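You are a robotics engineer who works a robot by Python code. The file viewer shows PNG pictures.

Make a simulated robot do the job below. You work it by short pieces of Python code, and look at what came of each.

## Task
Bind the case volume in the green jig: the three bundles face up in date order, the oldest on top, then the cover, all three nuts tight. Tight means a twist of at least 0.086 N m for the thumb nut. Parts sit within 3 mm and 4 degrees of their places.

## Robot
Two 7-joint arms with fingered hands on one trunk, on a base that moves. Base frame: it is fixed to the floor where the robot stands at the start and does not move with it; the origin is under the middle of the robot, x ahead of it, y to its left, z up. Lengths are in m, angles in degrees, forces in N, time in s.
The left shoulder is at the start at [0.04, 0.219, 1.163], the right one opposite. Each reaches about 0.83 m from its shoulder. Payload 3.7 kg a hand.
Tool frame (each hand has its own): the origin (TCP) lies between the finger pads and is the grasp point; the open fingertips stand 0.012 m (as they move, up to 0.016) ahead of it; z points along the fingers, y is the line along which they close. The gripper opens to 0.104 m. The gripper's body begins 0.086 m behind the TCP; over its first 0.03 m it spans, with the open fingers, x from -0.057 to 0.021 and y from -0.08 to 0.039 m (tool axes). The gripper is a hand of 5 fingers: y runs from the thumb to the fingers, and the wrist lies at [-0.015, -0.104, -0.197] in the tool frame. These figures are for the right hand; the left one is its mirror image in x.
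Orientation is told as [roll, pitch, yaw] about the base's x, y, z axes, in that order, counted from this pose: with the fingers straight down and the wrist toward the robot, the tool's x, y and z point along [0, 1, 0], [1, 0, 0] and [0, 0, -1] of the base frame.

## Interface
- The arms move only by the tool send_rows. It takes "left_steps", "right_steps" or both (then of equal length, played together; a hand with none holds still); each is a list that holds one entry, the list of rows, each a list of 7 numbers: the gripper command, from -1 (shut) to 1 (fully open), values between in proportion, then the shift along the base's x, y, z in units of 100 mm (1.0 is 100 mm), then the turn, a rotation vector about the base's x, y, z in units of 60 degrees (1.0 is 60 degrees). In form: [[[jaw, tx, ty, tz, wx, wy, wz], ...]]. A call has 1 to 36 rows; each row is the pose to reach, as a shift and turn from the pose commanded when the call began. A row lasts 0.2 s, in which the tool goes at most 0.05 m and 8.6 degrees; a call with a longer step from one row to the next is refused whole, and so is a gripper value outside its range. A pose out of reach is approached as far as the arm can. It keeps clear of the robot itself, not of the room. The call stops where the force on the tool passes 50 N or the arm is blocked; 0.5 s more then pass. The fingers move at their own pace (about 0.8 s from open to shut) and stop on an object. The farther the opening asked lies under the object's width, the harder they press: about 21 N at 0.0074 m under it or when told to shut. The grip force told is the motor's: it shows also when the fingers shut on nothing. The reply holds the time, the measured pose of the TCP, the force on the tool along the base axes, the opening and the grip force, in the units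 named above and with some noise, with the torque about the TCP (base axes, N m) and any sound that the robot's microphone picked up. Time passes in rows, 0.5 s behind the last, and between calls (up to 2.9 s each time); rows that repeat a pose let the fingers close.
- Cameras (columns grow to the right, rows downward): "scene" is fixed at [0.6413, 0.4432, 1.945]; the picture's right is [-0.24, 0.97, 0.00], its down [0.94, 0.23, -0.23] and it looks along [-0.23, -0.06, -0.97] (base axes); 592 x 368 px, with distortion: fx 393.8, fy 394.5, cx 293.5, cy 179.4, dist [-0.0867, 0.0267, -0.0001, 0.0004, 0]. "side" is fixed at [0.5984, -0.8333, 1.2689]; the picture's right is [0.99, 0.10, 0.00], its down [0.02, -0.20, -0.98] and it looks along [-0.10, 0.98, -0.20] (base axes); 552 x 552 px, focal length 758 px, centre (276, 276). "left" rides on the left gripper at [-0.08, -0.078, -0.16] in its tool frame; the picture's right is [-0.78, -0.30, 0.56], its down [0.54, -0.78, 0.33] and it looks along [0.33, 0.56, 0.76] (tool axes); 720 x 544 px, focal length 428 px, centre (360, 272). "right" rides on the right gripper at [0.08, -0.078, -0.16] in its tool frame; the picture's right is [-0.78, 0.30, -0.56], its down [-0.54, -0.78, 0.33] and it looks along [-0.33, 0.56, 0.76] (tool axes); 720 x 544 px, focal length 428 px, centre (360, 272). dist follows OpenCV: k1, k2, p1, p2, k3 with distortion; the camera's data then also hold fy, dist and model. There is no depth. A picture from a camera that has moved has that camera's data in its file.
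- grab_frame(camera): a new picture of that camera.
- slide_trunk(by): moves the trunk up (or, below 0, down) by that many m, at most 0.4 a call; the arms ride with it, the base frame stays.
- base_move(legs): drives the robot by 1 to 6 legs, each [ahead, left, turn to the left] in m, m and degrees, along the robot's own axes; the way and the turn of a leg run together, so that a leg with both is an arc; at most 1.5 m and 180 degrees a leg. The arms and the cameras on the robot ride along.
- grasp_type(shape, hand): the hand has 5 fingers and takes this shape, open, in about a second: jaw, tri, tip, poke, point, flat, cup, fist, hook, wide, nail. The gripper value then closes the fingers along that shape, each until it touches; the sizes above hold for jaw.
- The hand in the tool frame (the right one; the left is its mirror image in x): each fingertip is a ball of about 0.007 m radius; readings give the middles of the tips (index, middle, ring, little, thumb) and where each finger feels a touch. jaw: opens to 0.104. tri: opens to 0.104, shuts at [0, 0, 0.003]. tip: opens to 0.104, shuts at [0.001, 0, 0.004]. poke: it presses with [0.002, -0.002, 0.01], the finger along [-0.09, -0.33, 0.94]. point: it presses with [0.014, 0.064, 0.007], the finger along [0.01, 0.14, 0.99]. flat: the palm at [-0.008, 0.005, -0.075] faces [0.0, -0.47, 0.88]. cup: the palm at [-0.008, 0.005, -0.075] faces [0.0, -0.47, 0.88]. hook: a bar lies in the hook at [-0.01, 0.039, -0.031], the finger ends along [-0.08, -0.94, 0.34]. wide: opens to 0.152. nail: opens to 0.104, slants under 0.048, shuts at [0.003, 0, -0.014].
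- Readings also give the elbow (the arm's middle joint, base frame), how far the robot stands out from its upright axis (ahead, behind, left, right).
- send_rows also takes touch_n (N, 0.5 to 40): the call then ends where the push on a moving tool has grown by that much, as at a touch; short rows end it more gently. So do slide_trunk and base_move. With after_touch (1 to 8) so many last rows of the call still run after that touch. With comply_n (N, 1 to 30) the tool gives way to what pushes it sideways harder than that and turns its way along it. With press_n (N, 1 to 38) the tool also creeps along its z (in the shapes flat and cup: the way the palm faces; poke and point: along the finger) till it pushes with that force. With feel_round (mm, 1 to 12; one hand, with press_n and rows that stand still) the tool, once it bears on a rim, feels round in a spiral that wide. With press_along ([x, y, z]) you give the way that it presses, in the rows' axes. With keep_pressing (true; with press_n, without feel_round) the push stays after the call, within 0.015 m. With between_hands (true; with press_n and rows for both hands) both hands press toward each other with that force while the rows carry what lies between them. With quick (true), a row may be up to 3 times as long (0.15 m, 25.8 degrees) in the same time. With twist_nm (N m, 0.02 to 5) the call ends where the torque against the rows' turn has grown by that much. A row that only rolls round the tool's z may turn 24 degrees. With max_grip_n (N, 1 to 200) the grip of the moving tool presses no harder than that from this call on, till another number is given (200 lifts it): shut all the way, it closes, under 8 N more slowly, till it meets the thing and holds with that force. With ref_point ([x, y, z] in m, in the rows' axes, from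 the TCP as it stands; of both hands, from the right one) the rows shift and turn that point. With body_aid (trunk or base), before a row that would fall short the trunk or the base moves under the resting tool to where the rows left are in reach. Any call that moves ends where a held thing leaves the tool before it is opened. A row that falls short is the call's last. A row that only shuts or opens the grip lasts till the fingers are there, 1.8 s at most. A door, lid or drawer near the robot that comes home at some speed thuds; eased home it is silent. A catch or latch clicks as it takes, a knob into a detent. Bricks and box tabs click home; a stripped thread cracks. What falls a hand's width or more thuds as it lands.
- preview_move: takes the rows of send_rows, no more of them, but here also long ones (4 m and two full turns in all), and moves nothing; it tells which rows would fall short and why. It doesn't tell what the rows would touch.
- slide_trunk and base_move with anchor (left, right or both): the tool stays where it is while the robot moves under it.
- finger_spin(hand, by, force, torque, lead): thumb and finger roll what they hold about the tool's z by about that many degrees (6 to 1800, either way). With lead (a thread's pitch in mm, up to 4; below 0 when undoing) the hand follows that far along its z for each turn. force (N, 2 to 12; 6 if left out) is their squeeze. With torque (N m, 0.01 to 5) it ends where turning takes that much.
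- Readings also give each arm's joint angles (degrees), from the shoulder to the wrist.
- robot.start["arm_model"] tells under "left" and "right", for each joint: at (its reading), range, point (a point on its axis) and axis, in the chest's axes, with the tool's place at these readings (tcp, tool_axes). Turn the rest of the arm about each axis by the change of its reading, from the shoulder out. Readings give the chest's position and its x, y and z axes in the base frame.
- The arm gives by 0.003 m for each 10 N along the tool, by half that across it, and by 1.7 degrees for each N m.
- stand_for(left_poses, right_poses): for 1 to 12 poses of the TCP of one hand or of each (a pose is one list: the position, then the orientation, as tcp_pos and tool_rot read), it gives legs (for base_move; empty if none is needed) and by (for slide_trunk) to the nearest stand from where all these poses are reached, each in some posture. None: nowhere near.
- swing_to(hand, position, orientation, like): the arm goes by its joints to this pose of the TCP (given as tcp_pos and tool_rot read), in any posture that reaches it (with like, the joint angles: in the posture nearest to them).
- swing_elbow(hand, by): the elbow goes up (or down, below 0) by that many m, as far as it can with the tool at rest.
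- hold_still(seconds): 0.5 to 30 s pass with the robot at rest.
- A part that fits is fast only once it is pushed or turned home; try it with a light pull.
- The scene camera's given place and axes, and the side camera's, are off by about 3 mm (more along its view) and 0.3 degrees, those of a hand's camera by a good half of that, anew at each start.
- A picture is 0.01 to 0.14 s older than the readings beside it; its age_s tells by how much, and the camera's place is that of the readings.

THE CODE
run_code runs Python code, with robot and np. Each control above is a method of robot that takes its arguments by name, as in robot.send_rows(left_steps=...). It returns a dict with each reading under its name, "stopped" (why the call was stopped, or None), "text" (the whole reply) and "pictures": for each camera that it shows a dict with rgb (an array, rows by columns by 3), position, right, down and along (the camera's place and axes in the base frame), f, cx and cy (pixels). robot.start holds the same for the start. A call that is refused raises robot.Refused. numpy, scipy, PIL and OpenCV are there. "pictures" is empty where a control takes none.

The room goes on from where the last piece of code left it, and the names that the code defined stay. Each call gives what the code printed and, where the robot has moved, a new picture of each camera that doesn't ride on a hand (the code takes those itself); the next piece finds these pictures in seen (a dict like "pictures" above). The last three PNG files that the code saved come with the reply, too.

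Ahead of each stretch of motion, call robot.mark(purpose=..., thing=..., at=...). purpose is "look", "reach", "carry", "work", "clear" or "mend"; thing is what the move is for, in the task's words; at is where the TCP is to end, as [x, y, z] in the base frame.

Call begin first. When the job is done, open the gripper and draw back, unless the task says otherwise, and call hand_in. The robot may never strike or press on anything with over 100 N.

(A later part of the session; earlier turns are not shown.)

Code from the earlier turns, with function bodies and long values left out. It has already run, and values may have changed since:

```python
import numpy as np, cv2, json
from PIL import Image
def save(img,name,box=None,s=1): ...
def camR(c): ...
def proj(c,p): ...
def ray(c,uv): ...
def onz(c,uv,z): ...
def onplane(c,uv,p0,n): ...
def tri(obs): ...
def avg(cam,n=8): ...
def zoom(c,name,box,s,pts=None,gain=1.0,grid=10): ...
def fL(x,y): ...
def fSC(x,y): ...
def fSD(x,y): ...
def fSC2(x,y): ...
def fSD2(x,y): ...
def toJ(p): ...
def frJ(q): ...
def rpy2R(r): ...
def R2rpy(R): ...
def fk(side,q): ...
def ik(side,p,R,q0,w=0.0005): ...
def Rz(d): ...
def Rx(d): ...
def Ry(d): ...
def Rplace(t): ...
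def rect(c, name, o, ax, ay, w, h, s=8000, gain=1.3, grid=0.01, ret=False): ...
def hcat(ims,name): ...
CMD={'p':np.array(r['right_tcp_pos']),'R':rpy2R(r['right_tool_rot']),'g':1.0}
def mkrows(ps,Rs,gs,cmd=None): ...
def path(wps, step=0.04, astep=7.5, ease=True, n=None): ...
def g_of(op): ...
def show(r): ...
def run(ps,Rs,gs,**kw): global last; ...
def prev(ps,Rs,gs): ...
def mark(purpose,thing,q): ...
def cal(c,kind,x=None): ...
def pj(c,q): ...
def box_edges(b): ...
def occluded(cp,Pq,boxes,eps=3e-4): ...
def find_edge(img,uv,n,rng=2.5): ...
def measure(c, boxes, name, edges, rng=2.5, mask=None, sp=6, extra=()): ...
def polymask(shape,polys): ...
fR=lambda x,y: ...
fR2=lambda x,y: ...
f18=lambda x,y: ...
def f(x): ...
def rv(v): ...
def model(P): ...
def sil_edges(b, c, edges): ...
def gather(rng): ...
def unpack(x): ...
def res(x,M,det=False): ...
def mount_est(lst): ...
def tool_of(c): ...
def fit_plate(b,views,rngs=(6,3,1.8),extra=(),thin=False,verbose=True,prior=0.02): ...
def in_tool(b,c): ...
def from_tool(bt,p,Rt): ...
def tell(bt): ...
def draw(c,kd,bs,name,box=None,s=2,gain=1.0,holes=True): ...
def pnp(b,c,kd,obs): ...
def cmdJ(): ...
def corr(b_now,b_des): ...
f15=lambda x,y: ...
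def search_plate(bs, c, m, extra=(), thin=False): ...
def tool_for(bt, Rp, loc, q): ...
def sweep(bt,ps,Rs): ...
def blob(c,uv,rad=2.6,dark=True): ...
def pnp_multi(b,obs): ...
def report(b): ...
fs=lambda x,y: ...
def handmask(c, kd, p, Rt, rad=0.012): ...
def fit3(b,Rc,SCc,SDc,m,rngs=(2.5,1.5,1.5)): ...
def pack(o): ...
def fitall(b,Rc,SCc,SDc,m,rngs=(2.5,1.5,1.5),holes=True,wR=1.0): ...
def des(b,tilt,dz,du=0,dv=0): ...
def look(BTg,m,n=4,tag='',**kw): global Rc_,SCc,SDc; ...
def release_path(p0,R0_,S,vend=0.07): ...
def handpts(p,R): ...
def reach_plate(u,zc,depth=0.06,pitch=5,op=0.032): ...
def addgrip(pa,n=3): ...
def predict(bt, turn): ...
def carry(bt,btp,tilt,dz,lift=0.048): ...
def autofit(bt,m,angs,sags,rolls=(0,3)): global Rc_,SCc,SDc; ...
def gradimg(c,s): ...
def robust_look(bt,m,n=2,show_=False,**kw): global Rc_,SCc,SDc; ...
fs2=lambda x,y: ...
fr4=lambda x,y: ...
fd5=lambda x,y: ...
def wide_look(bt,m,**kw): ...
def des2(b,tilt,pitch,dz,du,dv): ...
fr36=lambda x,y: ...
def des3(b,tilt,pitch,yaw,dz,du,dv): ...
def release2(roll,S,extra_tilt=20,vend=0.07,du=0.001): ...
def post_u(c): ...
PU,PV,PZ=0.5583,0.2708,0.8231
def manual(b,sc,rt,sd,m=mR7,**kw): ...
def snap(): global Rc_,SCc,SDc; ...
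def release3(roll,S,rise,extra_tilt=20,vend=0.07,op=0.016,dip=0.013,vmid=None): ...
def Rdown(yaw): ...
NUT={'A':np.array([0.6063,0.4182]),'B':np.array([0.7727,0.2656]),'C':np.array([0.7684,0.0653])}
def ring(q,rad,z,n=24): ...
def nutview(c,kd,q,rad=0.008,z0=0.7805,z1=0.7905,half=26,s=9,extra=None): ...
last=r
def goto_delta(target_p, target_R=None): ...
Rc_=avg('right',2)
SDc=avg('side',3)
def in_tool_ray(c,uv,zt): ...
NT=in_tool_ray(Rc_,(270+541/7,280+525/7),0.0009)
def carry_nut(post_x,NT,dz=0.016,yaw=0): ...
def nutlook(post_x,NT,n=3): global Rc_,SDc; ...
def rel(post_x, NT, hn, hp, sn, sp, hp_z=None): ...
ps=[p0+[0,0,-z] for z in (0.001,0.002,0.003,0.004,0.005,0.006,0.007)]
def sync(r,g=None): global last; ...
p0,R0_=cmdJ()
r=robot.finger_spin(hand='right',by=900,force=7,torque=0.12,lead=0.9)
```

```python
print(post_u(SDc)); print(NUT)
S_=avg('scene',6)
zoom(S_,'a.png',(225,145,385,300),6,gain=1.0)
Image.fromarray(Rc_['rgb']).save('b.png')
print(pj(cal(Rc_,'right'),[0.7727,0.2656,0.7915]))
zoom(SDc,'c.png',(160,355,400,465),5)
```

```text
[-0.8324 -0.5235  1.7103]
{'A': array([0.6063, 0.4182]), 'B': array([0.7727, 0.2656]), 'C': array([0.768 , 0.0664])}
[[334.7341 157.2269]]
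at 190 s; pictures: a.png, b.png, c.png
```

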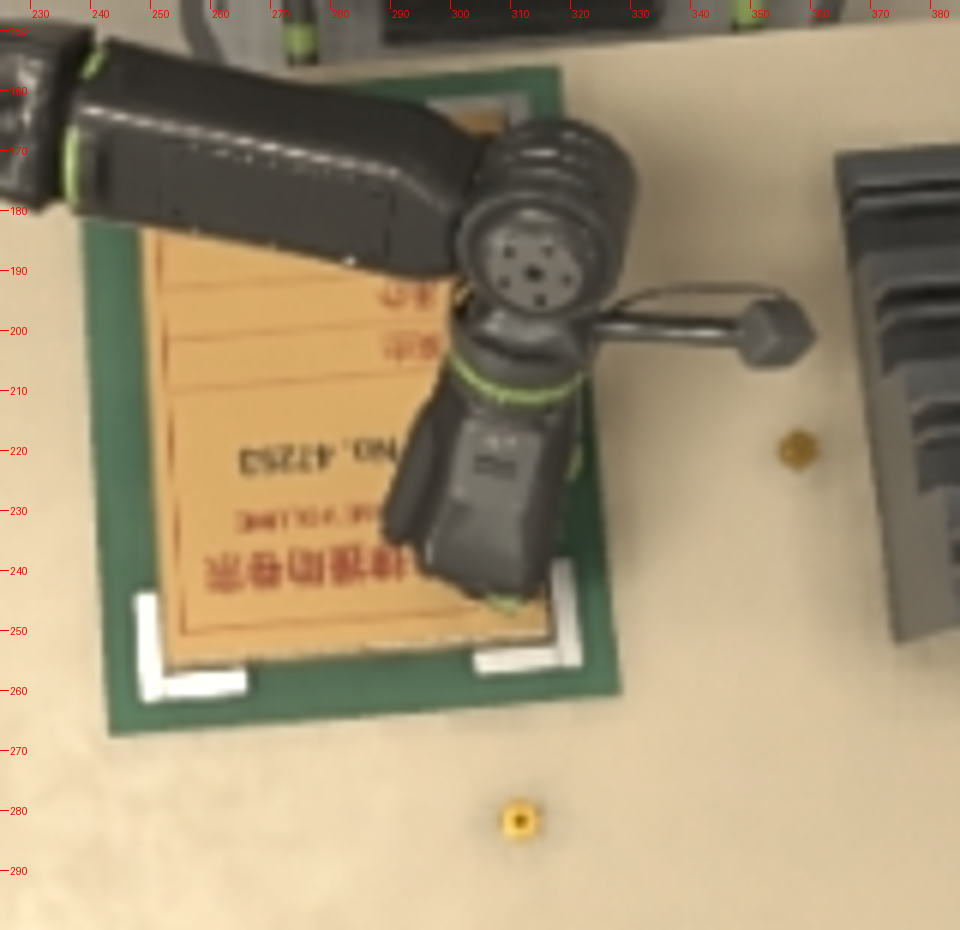

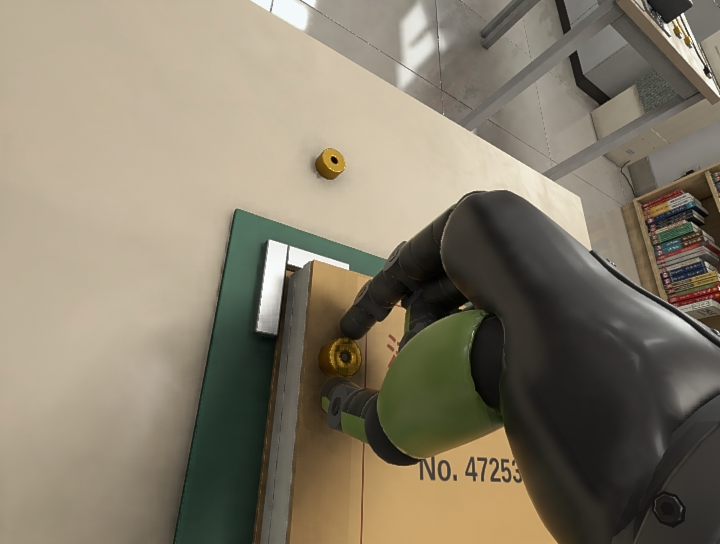

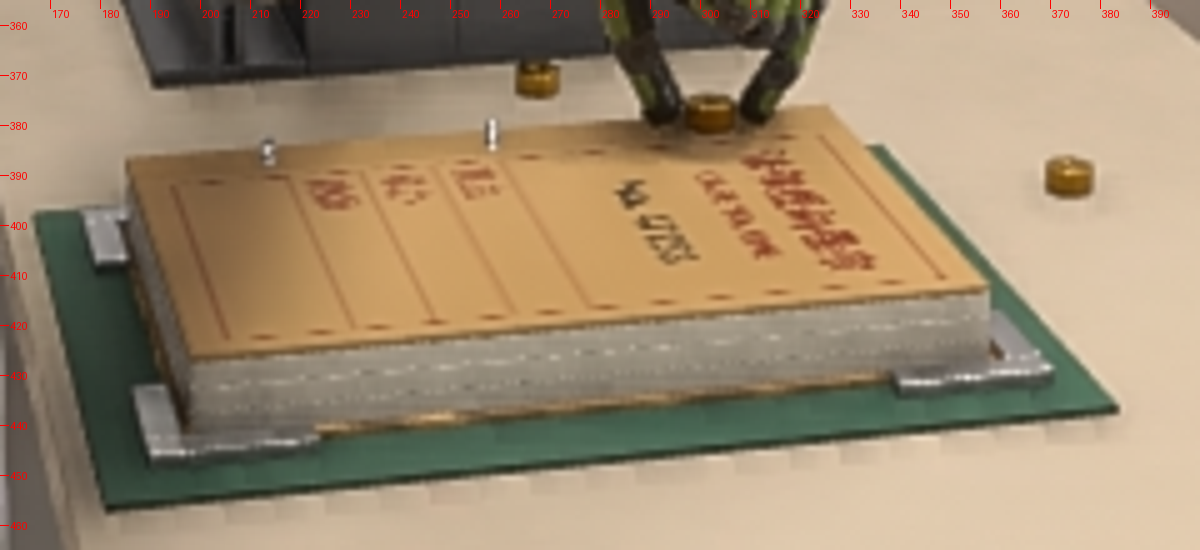

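```python
p0,R0_=cmdJ(); g30=g_of(0.030)
hov=np.array([0.7727,0.2650,0.815])
mark('reach','second nut',[0.7727,0.2650,0.7926])
pa=path([(p0+[0,0,0.012],R0_,g_of(0.027)),(p0+[0.012,0,0.028],Rdown(-15),g30),(np.array([0.735,0.266,0.852]),Rdown(-3),g30),(hov,Rdown(0),g30)],step=0.032)
ps,Rs,gs=pa[0]+[hov]*2,pa[1]+[Rdown(0)]*2,pa[2]+[g30]*2
print(np.array(ps).round(3))
r=run(ps,Rs,gs)
Rc_=avg('right',4); SDc=avg('side',4); print(tool_of(Rc_)[0])
u=pj(cal(Rc_,'right'),[0.7727,0.2656,0.7915])[0]; print(u); ui=u.astype(int)
zoom(Rc_,'a.png',(ui[0]-50,ui[1]-50,ui[0]+50,ui[1]+50),9,pts=[u],gain=1.2)
u=pj(cal(SDc,'side'),[0.7727,0.2656,0.7915])[0]; ui=u.astype(int)
zoom(SDc,'b.png',(ui[0]-25,ui[1]-30,ui[0]+25,ui[1]+12),16,pts=[u],gain=1.2)
```

```text
[[0.642 0.27  0.842]
 [0.667 0.27  0.853]
 [0.697 0.268 0.853]
 [0.727 0.266 0.852]
 [0.754 0.265 0.841]
 [0.767 0.265 0.824]
 [0.773 0.265 0.815]
 [0.773 0.265 0.815]
 [0.773 0.265 0.815]]
t 191.6 stopped None | tcpJ [0.7745 0.2633 0.8143] rot [-0.2, 0.0, 18.2] elbowJ [0.46 0.04 1.05]
   {'force': [-0.6, -0.1, -0.1], 'torque': [0.0, -0.01, 0.0], 'opening': 0.0263, 'gripper_force': 0.0, 'joint angles': [67.6, 17.1, -79.9, 66.7, -141.9, 61.6, -122.1]}
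   right_mean force: [0.03, 0.42, -0.4]
   right_fingertips: [[0.0, 0.0215, 0.0053], [-0.0087, -0.004, -0.0473], [-0.0252, -0.0076, -0.0556], [-0.0364, -0.008, -0.0629], [-0.0001, -0.0218, 0.0029]]
   right joints allow a turn about the tool's z of: [60.0, -30.0]
   chest position: [0.0229, 0.3665, 1.1629]
[0.7736 0.2635 0.8154]
[319.4539 357.7405]
at 192 s; pictures: scene, side, a.png, b.png
```

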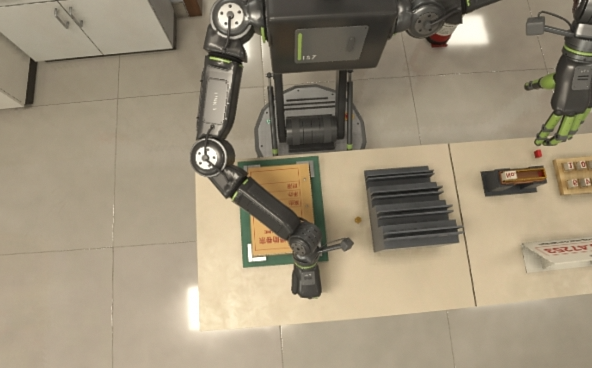

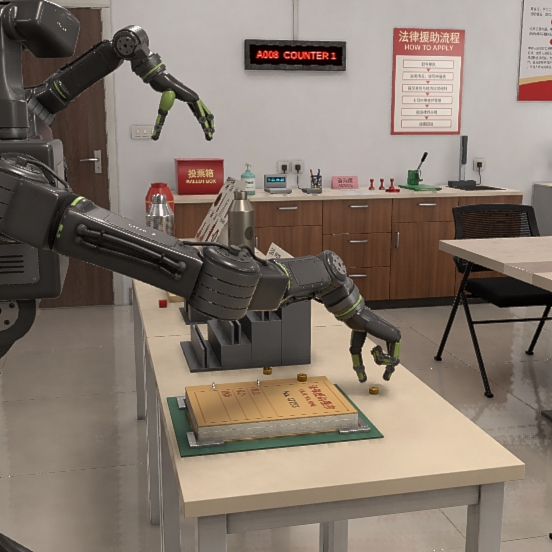

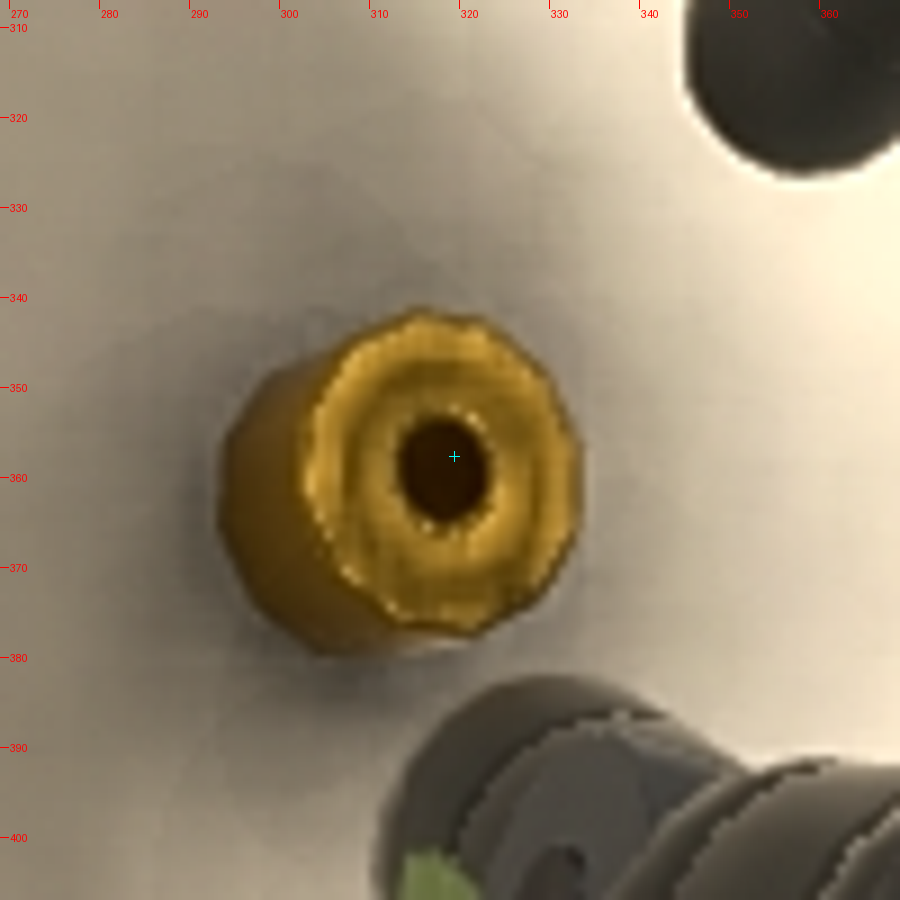

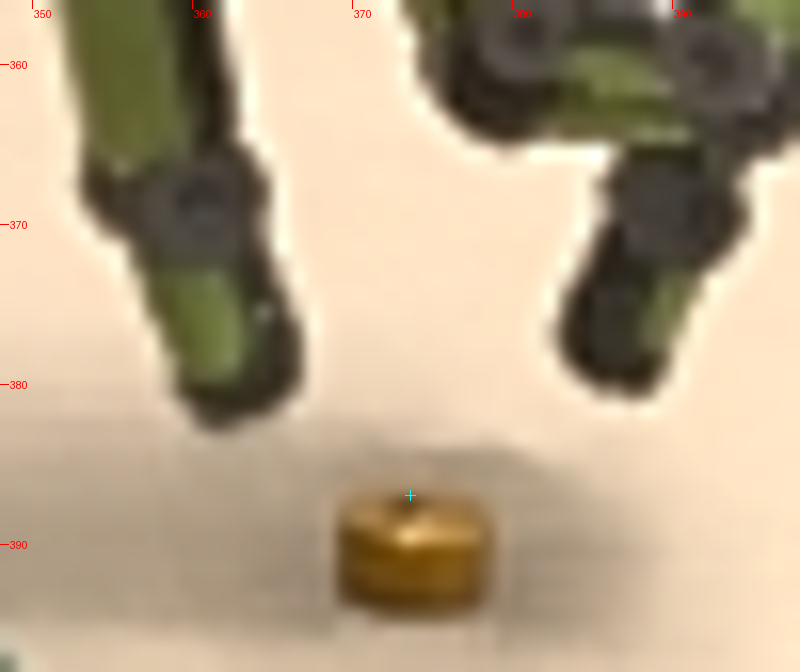

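```python
q=toJ(onz(cal(Rc_,'right'),(318.2,359.2),0.7915)); print(q)
tgt=np.array([q[0]+0.001,q[1]-0.001,0.7926])
pt,Rt_=goto_delta(tgt,Rdown(0)); p0,R0_=cmdJ(); print(pt-p0)
ps=[np.r_[p0[:2]+(pt-p0)[:2]*f,z] for f,z in ((0.7,pt[2]+0.016),(1,pt[2]+0.011),(1,pt[2]+0.006),(1,pt[2]+0.003),(1,pt[2]+0.001),(1,pt[2]-0.001),(1,pt[2]-0.003),(1,pt[2]-0.005))]
r=run(ps,[Rt_]*len(ps),[g30]*len(ps),touch_n=2.5)
Rc_=avg('right',3); SDc=avg('side',4); p,Rt=tool_of(Rc_); print(p)
zoom(Rc_,'a.png',(290,300,400,410),8,pts=pj(cal(Rc_,'right'),[p+Rt@[0,0,0.0013]]),gain=1.2)
zoom(SDc,'b.png',(348,356,398,398),16,gain=1.2)
```

```text
[0.7717 0.2659 0.7915]
[-0.0008  0.0015 -0.0228]
t 193.5 stopped stopped in row 7 (right hand): the force on the tool changed by as much as was asked; the commanded pose now lies on the row's line, as far along as the tool got | tcpJ [0.7724 0.266  0.7934] rot [0.1, 0.3, 18.8] elbowJ [0.46 0.05 1.04]
   {'force': [0.8, 0.1, -0.2], 'torque': [-0.01, 0.02, 0.02], 'opening': 0.0298, 'gripper_force': 0.1, 'joint angles': [65.9, 16.2, -80.8, 64.3, -142.5, 58.8, -122.1]}
   right_fingertips: [[0.0, 0.0228, 0.0043], [-0.0087, -0.004, -0.0473], [-0.0252, -0.0076, -0.0556], [-0.0364, -0.008, -0.0629], [-0.0001, -0.0218, 0.0029]]
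   right joints allow a turn about the tool's z of: [60.0, -30.0]
   chest position: [0.023, 0.3665, 1.1628]
   stopped in row 7 (right hand): the force on the tool changed by as much as was asked; the commanded pose now lies on the row's line, as far along as the tool got
[0.7729 0.2651 0.7934]
at 194 s; pictures: scene, side, a.png, b.png
```

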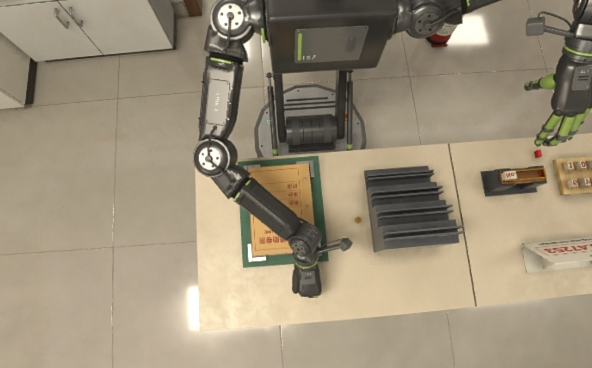

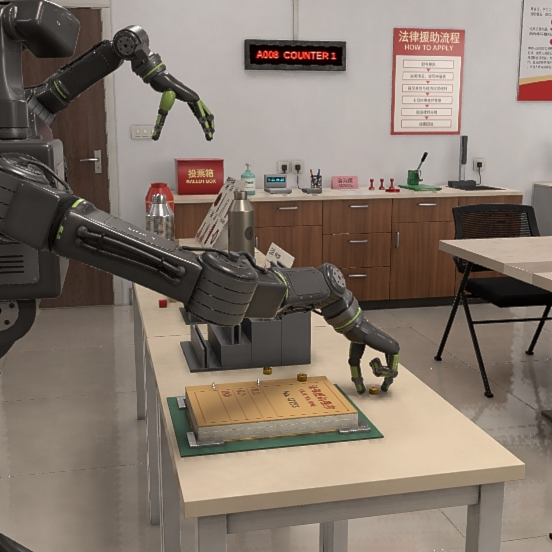

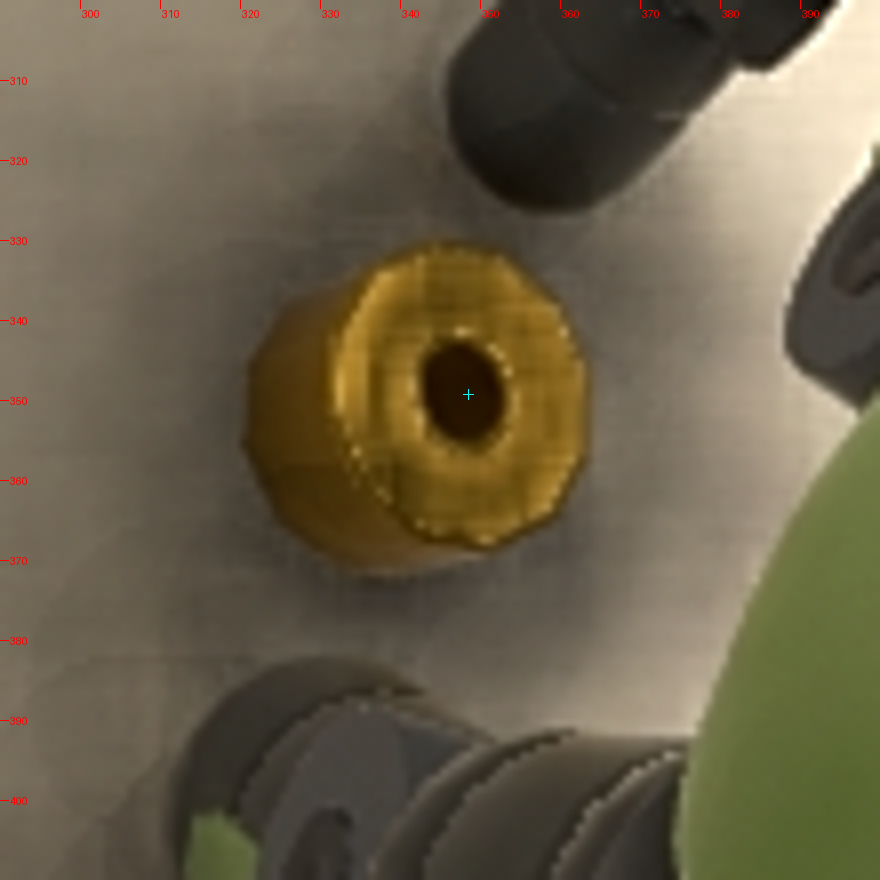

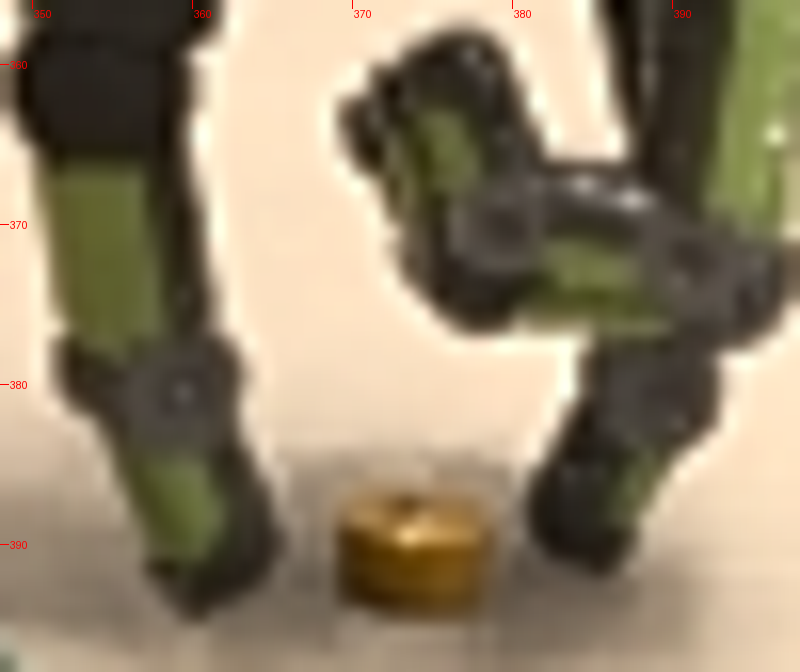

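```python
p0,R0_=cmdJ()
r=run([p0]*3,[R0_]*3,[-1]*3,max_grip_n=8)
Rc_=avg('right',3); SDc=avg('side',4); p,Rt=tool_of(Rc_); print(p)
zoom(Rc_,'a.png',(290,300,400,410),8,pts=pj(cal(Rc_,'right'),[p+Rt@NT]),gain=1.2)
zoom(SDc,'b.png',(348,356,398,398),16,gain=1.2)
```

```text
t 195.4 stopped None | tcpJ [0.7724 0.2657 0.7936] rot [0.1, 0.3, 18.8] elbowJ [0.46 0.05 1.04]
   {'force': [-0.6, -0.4, -0.5], 'torque': [-0.02, -0.02, -0.01], 'opening': 0.0129, 'gripper_force': 8.3, 'joint angles': [65.9, 16.2, -80.8, 64.3, -142.5, 58.8, -122.1]}
   right_mean force: [0.16, 0.11, 0.39]
   right_fingertips: [[0.0006, 0.0134, 0.0036], [-0.0082, -0.0039, -0.0551], [-0.0238, -0.0053, -0.0625], [-0.0355, -0.0072, -0.0678], [0.0003, -0.0148, 0.0033]]
   right_touch: [[0.0014, 0.0087, 0.0041], -, -, -, [-0.0003, -0.0086, 0.0026]]
   right joints allow a turn about the tool's z of: [60.0, -30.0]
   chest position: [0.0229, 0.3665, 1.1629]
[0.7729 0.2649 0.7936]
at 195 s; pictures: scene, side, a.png, b.png
```

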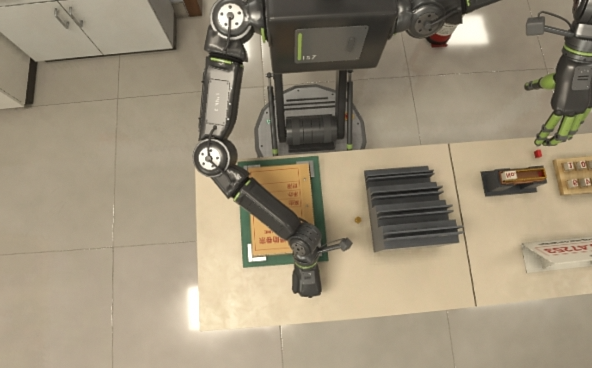

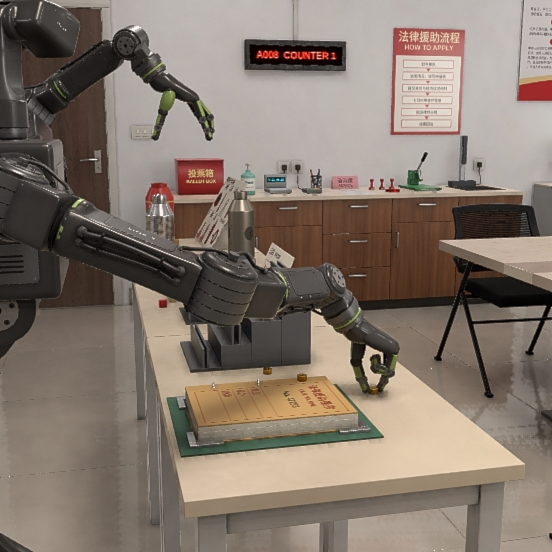

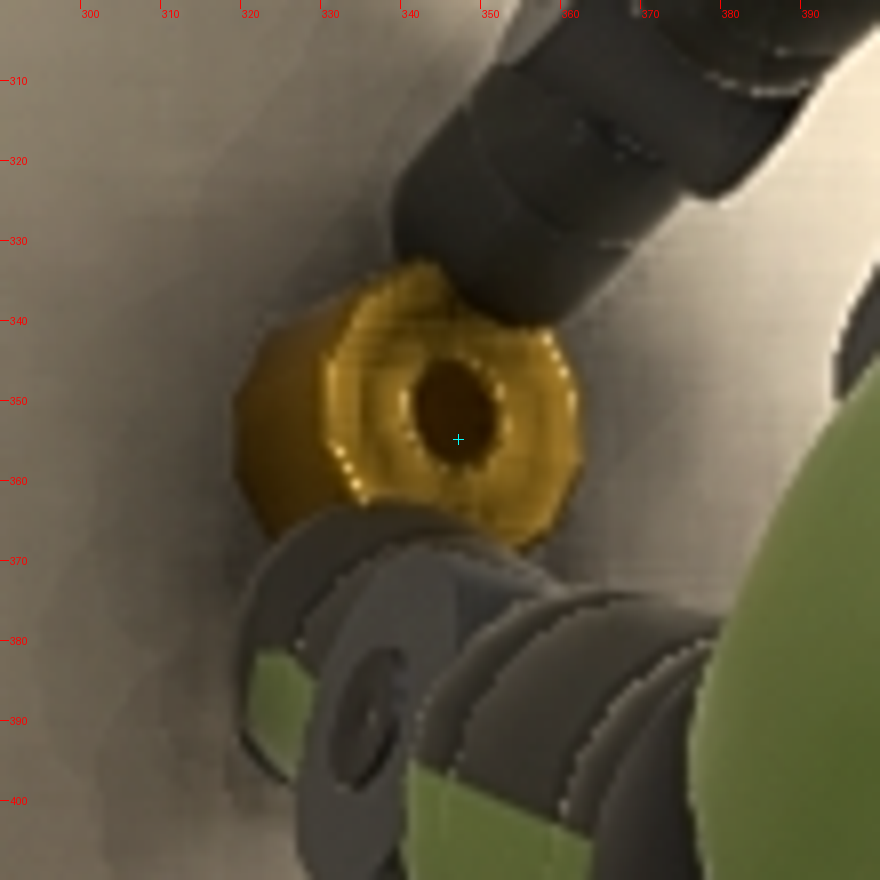

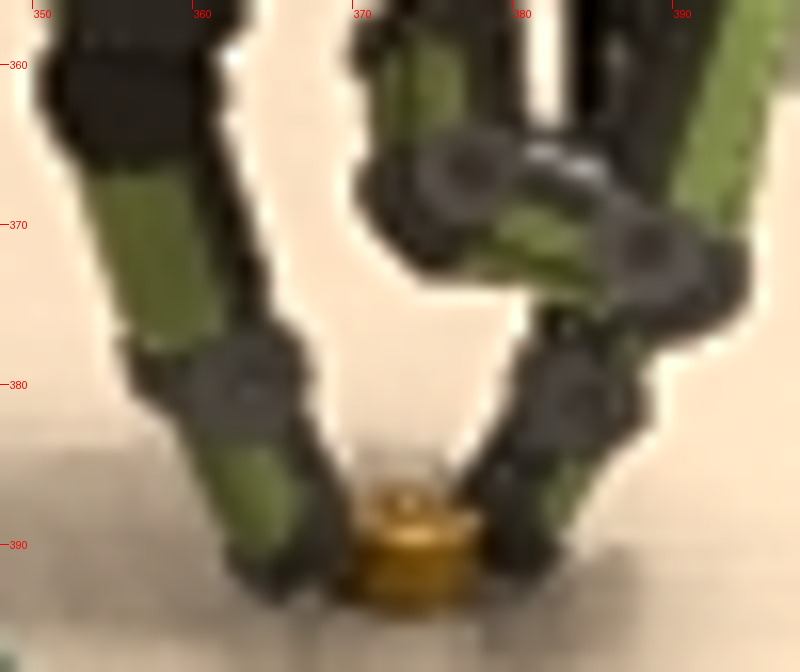

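```python
NT=in_tool_ray(Rc_,(347.0,351.5),0.0015); print(NT)
PU=0.5577
rows=carry_nut(-0.0015,NT,dz=0.0125)
print(np.array(rows[0]).round(3))
mark('carry','second nut',[PU,PV,0.8285])
r=run(*rows)
nutlook(0.0,NT,n=5); print(post_u(SDc))
```

```text
[ 0.0003 -0.0012  0.0015]
[[0.772 0.266 0.797]
 [0.772 0.266 0.805]
 [0.772 0.266 0.815]
 [0.767 0.266 0.83 ]
 [0.751 0.267 0.853]
 [0.724 0.267 0.861]
 [0.696 0.268 0.865]
 [0.668 0.269 0.867]
 [0.64  0.269 0.868]
 [0.612 0.27  0.865]
 [0.585 0.271 0.857]
 [0.566 0.271 0.851]
 [0.557 0.272 0.847]
 [0.557 0.272 0.847]
 [0.557 0.272 0.847]]
t 198.6 stopped None | tcpJ [0.555  0.2716 0.8482] rot [0.1, 0.0, 18.7] elbowJ [ 0.42 -0.04  1.03]
   {'force': [0.5, 0.1, 0.8], 'torque': [0.03, 0.01, -0.02], 'opening': 0.0117, 'gripper_force': 7.7, 'joint angles': [61.7, 32.8, -84.7, 122.7, -152.6, 91.3, -94.4]}
   right_mean force: [-0.1, -0.14, -0.55]
   right_fingertips: [[0.0006, 0.0134, 0.0036], [-0.0079, -0.002, -0.0584], [-0.0249, -0.0052, -0.0654], [-0.0374, -0.005, -0.0713], [-0.0002, -0.0129, 0.0031]]
   right_touch: [[0.001, 0.0088, 0.0038], -, -, -, [0.0002, -0.0073, 0.003]]
   right joints allow a turn about the tool's z of: [290.0, -60.0]
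   chest position: [0.021, 0.3663, 1.1648]
tool [0.5542 0.2707 0.8489] nut top [0.553  0.271  0.8474] nut bottom - post tip (mm) [-4.6  0.2 14.1]
[-0.294  -0.1784 -1.637 ]
at 199 s; pictures: scene, side, a.png, b.png
```

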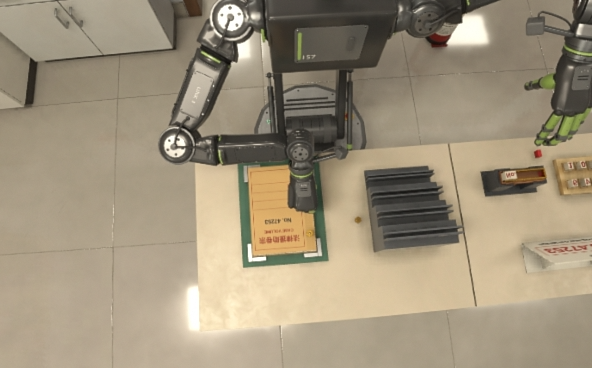

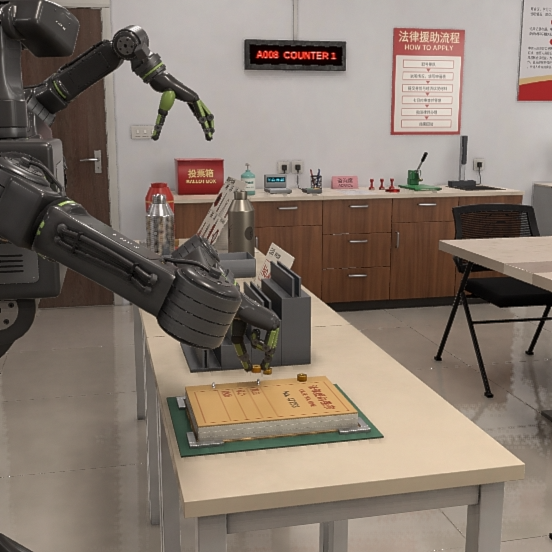

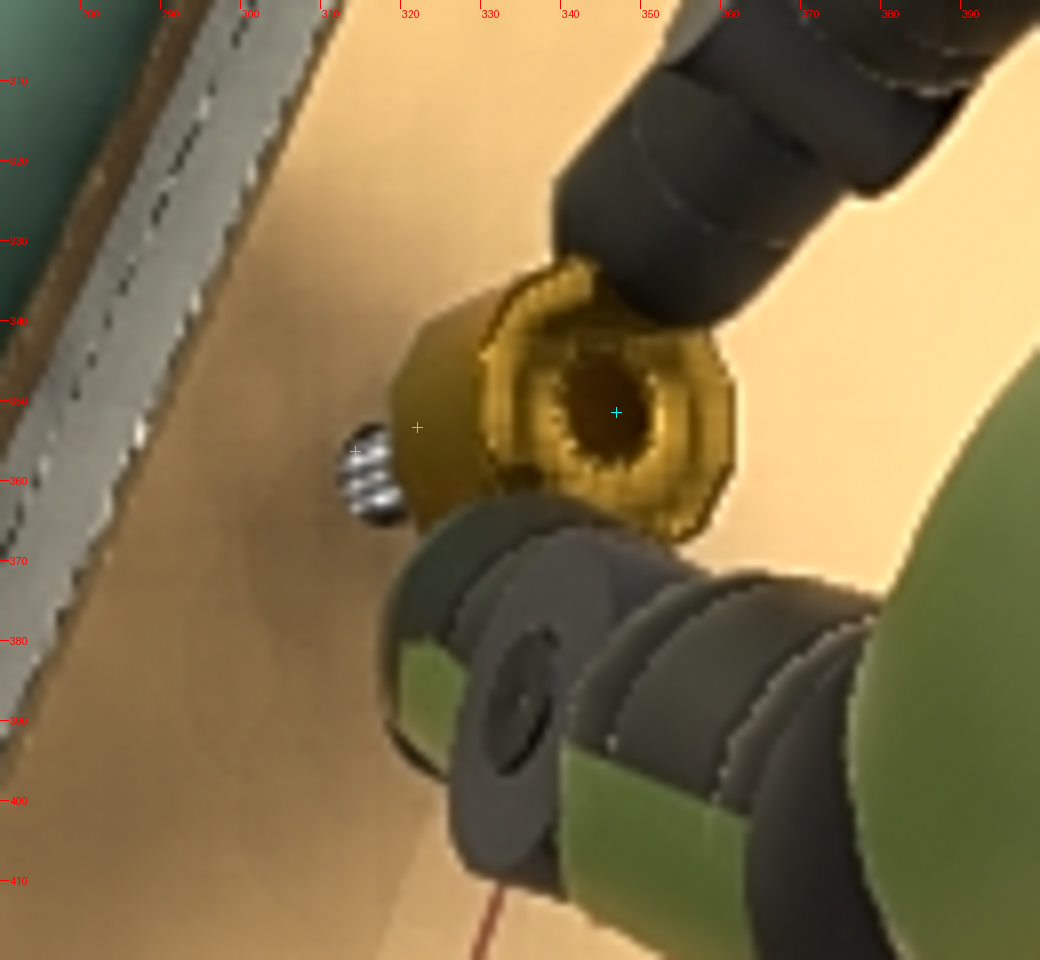

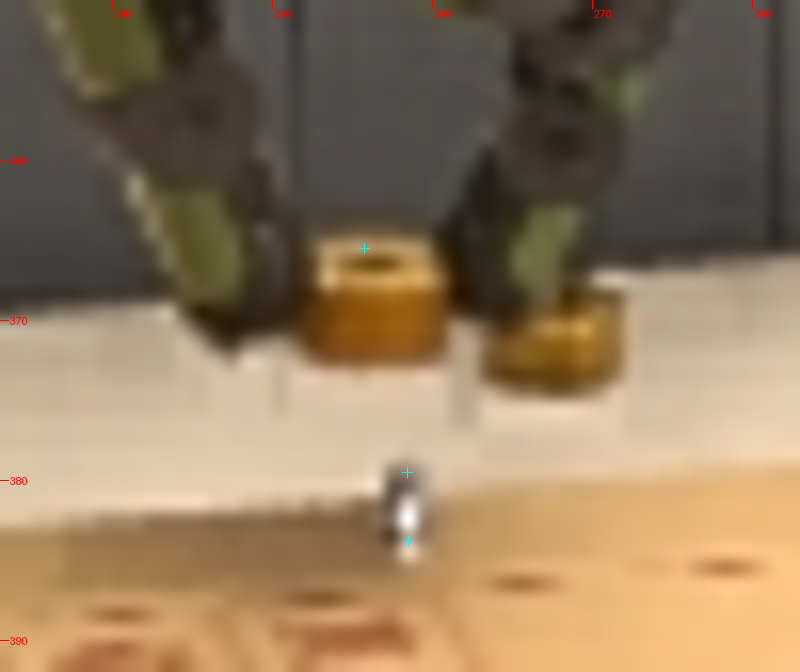

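```python
off,x=rel(0.0,NT,(346.0,351.0),(317.8,360.1),(256.4,366.4),258.35)
NT=x[3:6]
```

```text
hand error mm [ 1.4  1.4 -2.2] nut in tool [ 0.0008 -0.0012  0.0016] post [0.5574 0.2706] res [ 0.  -0.   0.1  0.5  0.5 -0.7 -0.1  0.  -0.1 -0.1  0.1 -0.3 -0.2]
nut bottom - post tip mm [-2.9  2.3 11.8]
at 199 s; pictures: none, as the robot has not moved
```

```python
p0,R0_=cmdJ()
d=np.array([0.0026,-0.0020,-0.0090])
ps=[p0+d*np.array([0.6,0.6,0.4]),p0+d*np.array([1,1,0.8]),p0+d,p0+d]
pb=tool_of(Rc_)[0]
r=run(ps,[R0_]*4,[-1]*4)
nutlook(0.0,NT,n=5); print('moved',(tool_of(Rc_)[0]-pb)*1000,'offset now',(off+tool_of(Rc_)[0]-pb)*1000)
```

```text
t 199.5 stopped None | tcpJ [0.558  0.2696 0.8381] rot [0.1, 0.0, 18.8] elbowJ [ 0.41 -0.04  1.03]
   {'force': [-0.3, 1.1, 0.1], 'torque': [0.01, -0.02, 0.0], 'opening': 0.0117, 'gripper_force': 7.7, 'joint angles': [60.9, 33.1, -85.4, 121.3, -153.6, 89.4, -94.7]}
   right_fingertips: [[0.0006, 0.0134, 0.0036], [-0.0079, -0.002, -0.0584], [-0.0249, -0.0052, -0.0654], [-0.0374, -0.005, -0.0713], [-0.0002, -0.0129, 0.0031]]
   right_touch: [[0.0008, 0.0087, 0.0036], -, -, -, [0.0006, -0.0082, 0.002]]
   right joints allow a turn about the tool's z of: [290.0, -60.0]
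   chest position: [0.0209, 0.3663, 1.1648]
tool [0.559  0.2695 0.8378] nut top [0.5577 0.2703 0.8363] nut bottom - post tip (mm) [ 0.1 -0.5  3. ]
moved [  4.7061  -1.1771 -11.088 ] offset now [1.7718 1.1199 0.7173]
at 200 s; pictures: scene, side, a.png, b.png
```

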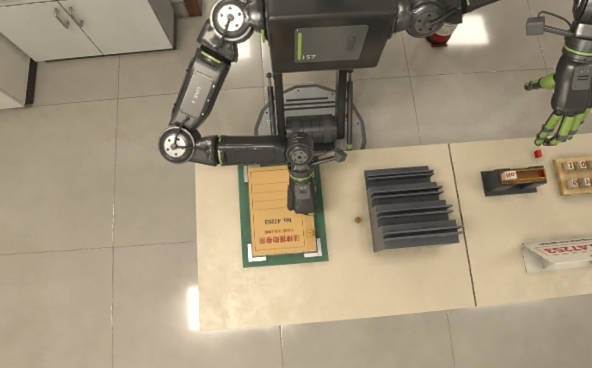

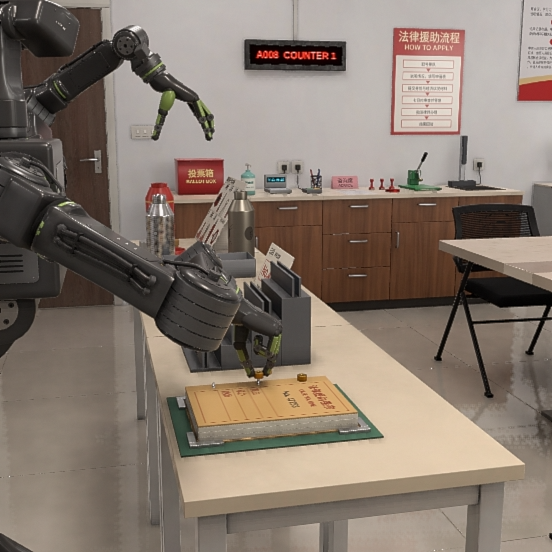

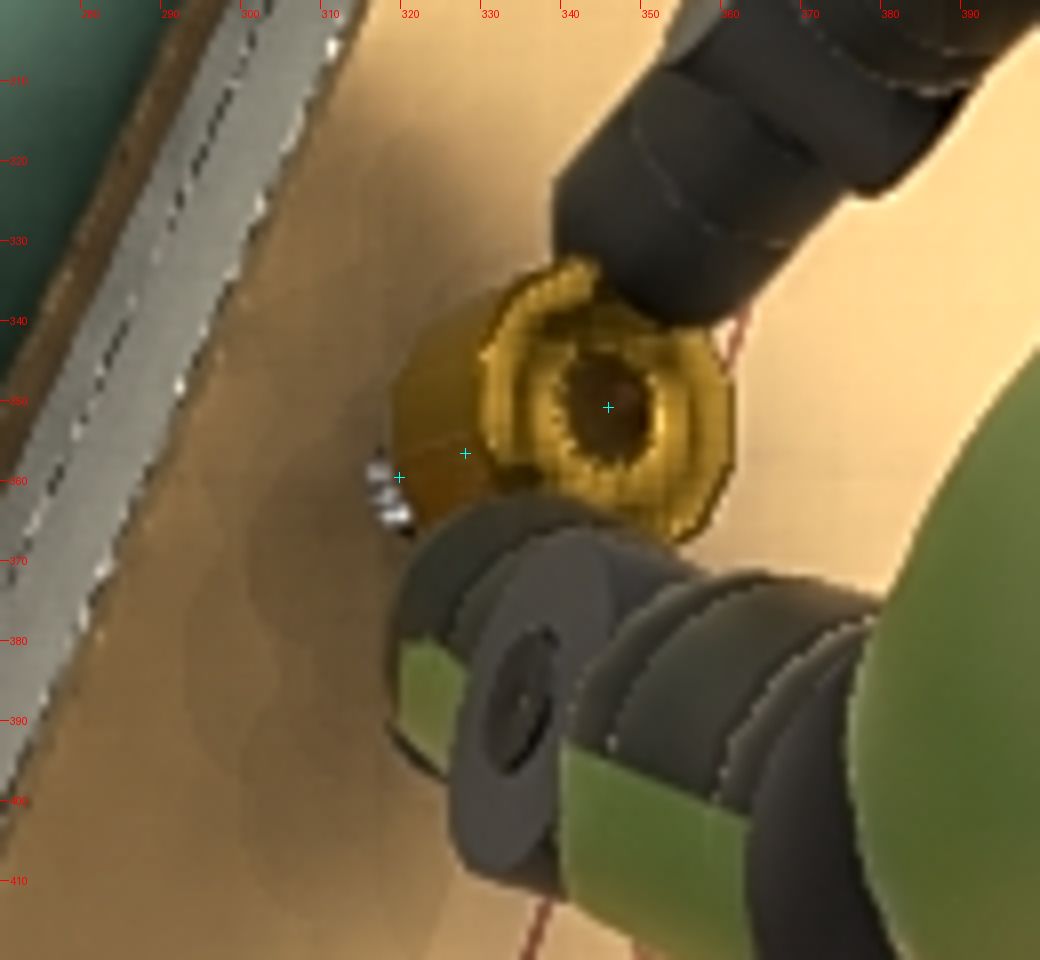

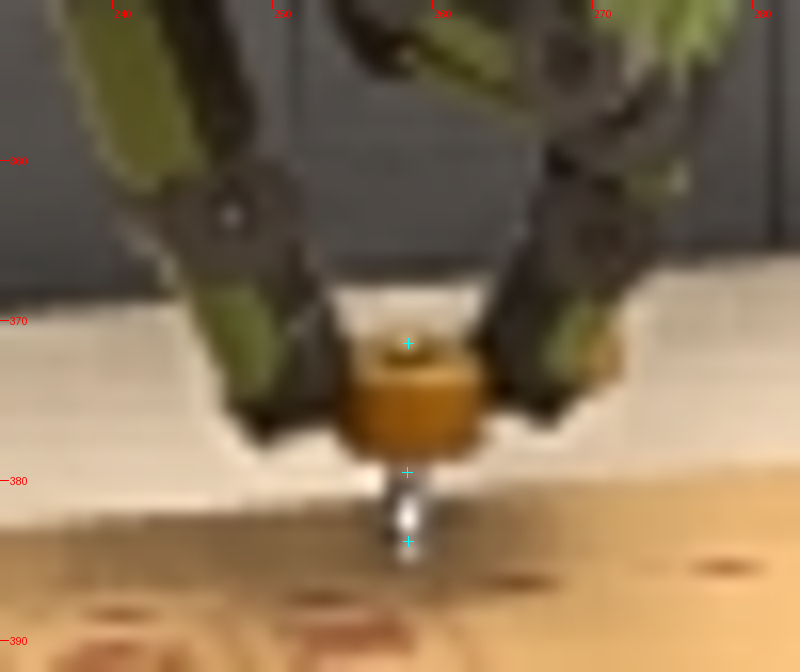

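```python
off,x=rel(0.0,NT,(346.0,351.0),(321.4,361.5),(258.65,372.1),258.35)
p0,R0_=cmdJ()
dxy=-np.clip(off[:2],-0.001,0.001)*0.8
ps=[p0+[dxy[0],dxy[1],-z] for z in (0.001,0.0025,0.004,0.0055,0.007,0.008,0.009,0.010,0.011,0.012,0.013)]
r=run(ps,[R0_]*len(ps),[-1]*len(ps),touch_n=2.0)
nutlook(0.0,NT,n=5)
```

```text
hand error mm [ 0.4  0.5 -1.2] nut in tool [ 0.0008 -0.0012  0.0016] post [0.5574 0.2706] res [-0.1  0.1  0.   0.1  0.2 -0.4  0.1 -0.3  0.2 -0.3 -0.2 -0.3 -0.2]
nut bottom - post tip mm [0.8 0.2 1.8]
t 201.7 stopped stopped in row 8 (right hand): the force on the tool changed by as much as was asked; the commanded pose now lies on the row's line, as far along as the tool got | tcpJ [0.558  0.2702 0.8294] rot [0.1, 0.0, 18.8] elbowJ [ 0.41 -0.04  1.03]
   {'force': [-1.3, 0.6, -0.1], 'torque': [0.04, -0.03, 0.05], 'opening': 0.0121, 'gripper_force': 7.9, 'joint angles': [60.1, 33.1, -86.1, 120.5, -154.8, 88.4, -94.4]}
   right_fingertips: [[0.0003, 0.0124, 0.0042], [-0.0079, -0.002, -0.0584], [-0.0249, -0.0052, -0.0654], [-0.0374, -0.005, -0.0713], [0.0015, -0.0138, 0.003]]
   right_touch: [[0.0011, 0.0099, 0.0043], -, -, -, [0.002, -0.0074, 0.0038]]
   right joints allow a turn about the tool's z of: [290.0, -60.0]
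   chest position: [0.0206, 0.3662, 1.1648]
   stopped in row 8 (right hand): the force on the tool changed by as much as was asked; the commanded pose now lies on the row's line, as far along as the tool got
tool [0.5578 0.2684 0.83  ] nut top [0.5566 0.2691 0.8285] nut bottom - post tip (mm) [-1.1 -1.6 -4.8]
at 202 s; pictures: scene, side, a.png, b.png
```

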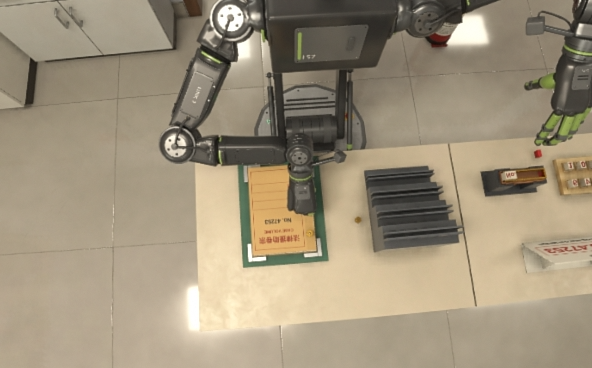

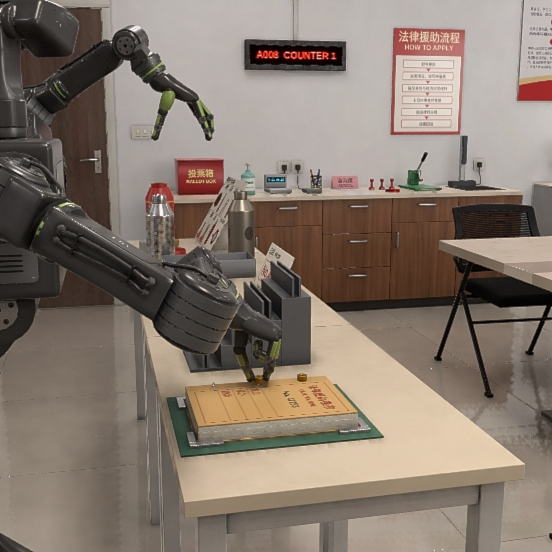

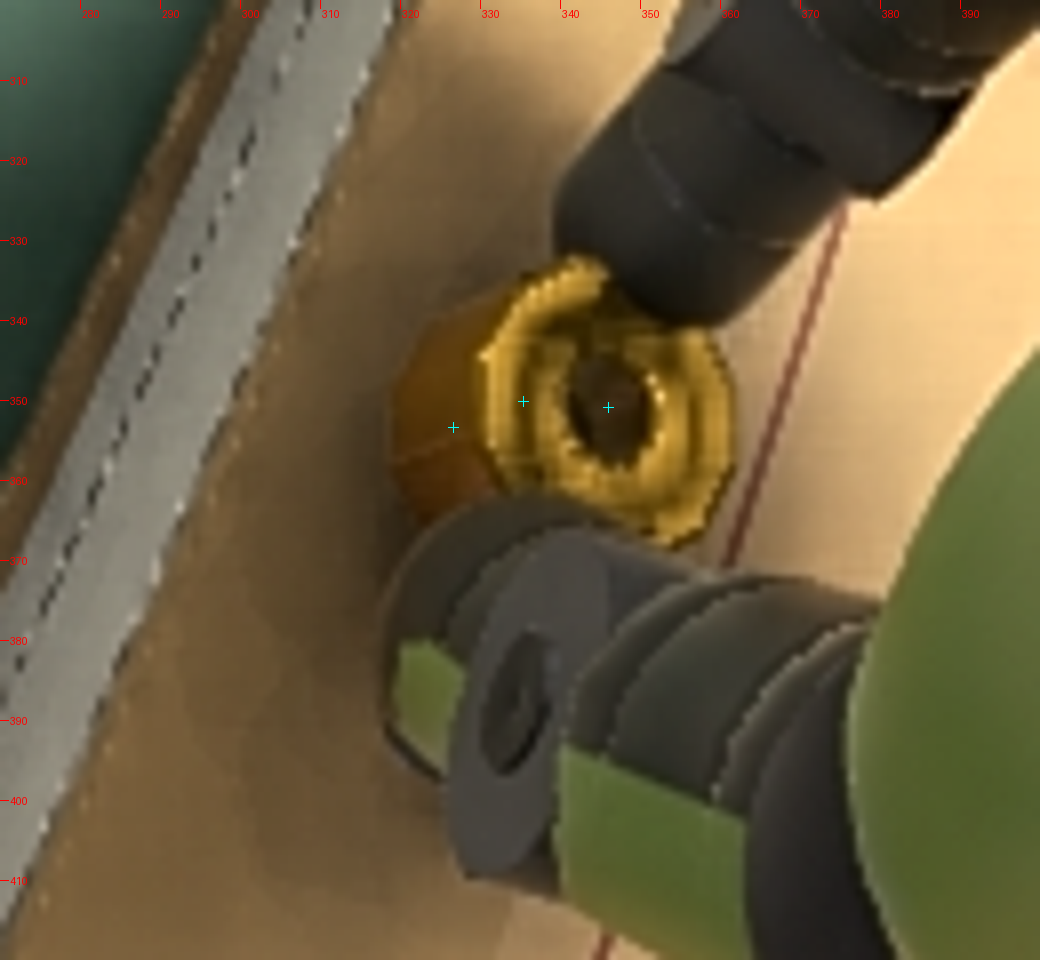

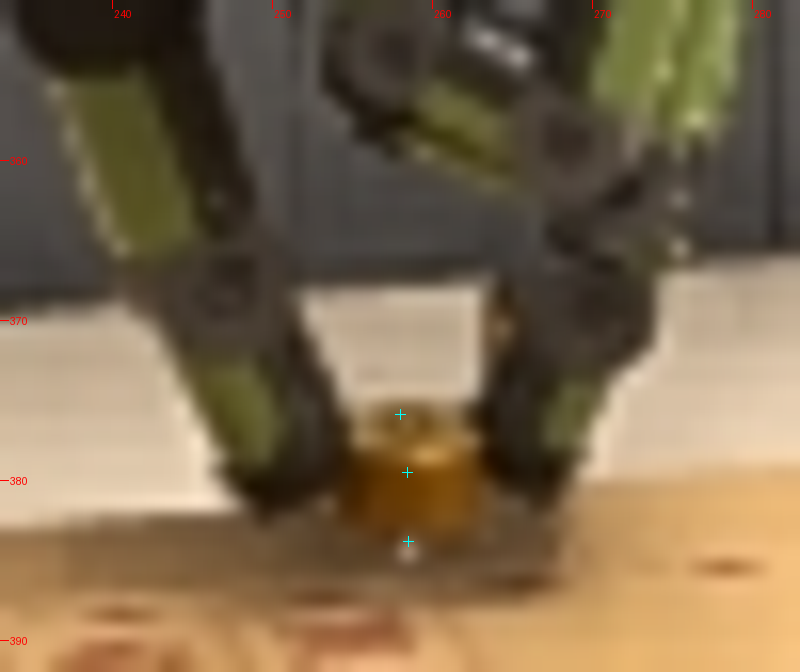

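```python
p0,R0_=cmdJ()
mark('work','second nut',p0+[0,0,-0.0035])
r=robot.finger_spin(hand='right',by=1500,force=7,torque=0.12,lead=0.9); sync(r)
nutlook(0.0,NT,n=5)
```

```text
t 267.3 stopped it turns too hard, or the strokes slip, at about 0.07 N m | tcpJ [0.5584 0.2575 0.8255] rot [0.2, 0.0, -0.9] elbowJ [ 0.42 -0.02  1.02]
   {'force': [0.0, -0.1, 1.0], 'torque': [0.01, -0.03, -0.01], 'opening': 0.0257, 'gripper_force': 0.0, 'joint angles': [58.0, 28.3, -84.3, 117.7, -155.8, 102.5, -79.4]}
   right_mean force: [0.25, -0.22, 1.16]
   right_fingertips: [[0.0, 0.0205, 0.0035], [-0.0089, -0.0034, -0.0474], [-0.0249, -0.0072, -0.055], [-0.0361, -0.0095, -0.062], [-0.0004, -0.0197, 0.0032]]
   right_touch: [[0.0027, 0.0215, 0.0116], -, -, -, [0.0041, -0.0239, 0.0123]]
   chest position: [0.0208, 0.3663, 1.1648]
   fingers rolled: 1212.0
   strokes: 27
   stopped: it turns too hard, or the strokes slip, at about 0.07 N m
tool [0.559  0.2579 0.8266] nut top [0.5581 0.2591 0.8251] nut bottom - post tip (mm) [  0.4 -11.7  -8.2]
at 267 s; pictures: scene, side, a.png, b.png
```

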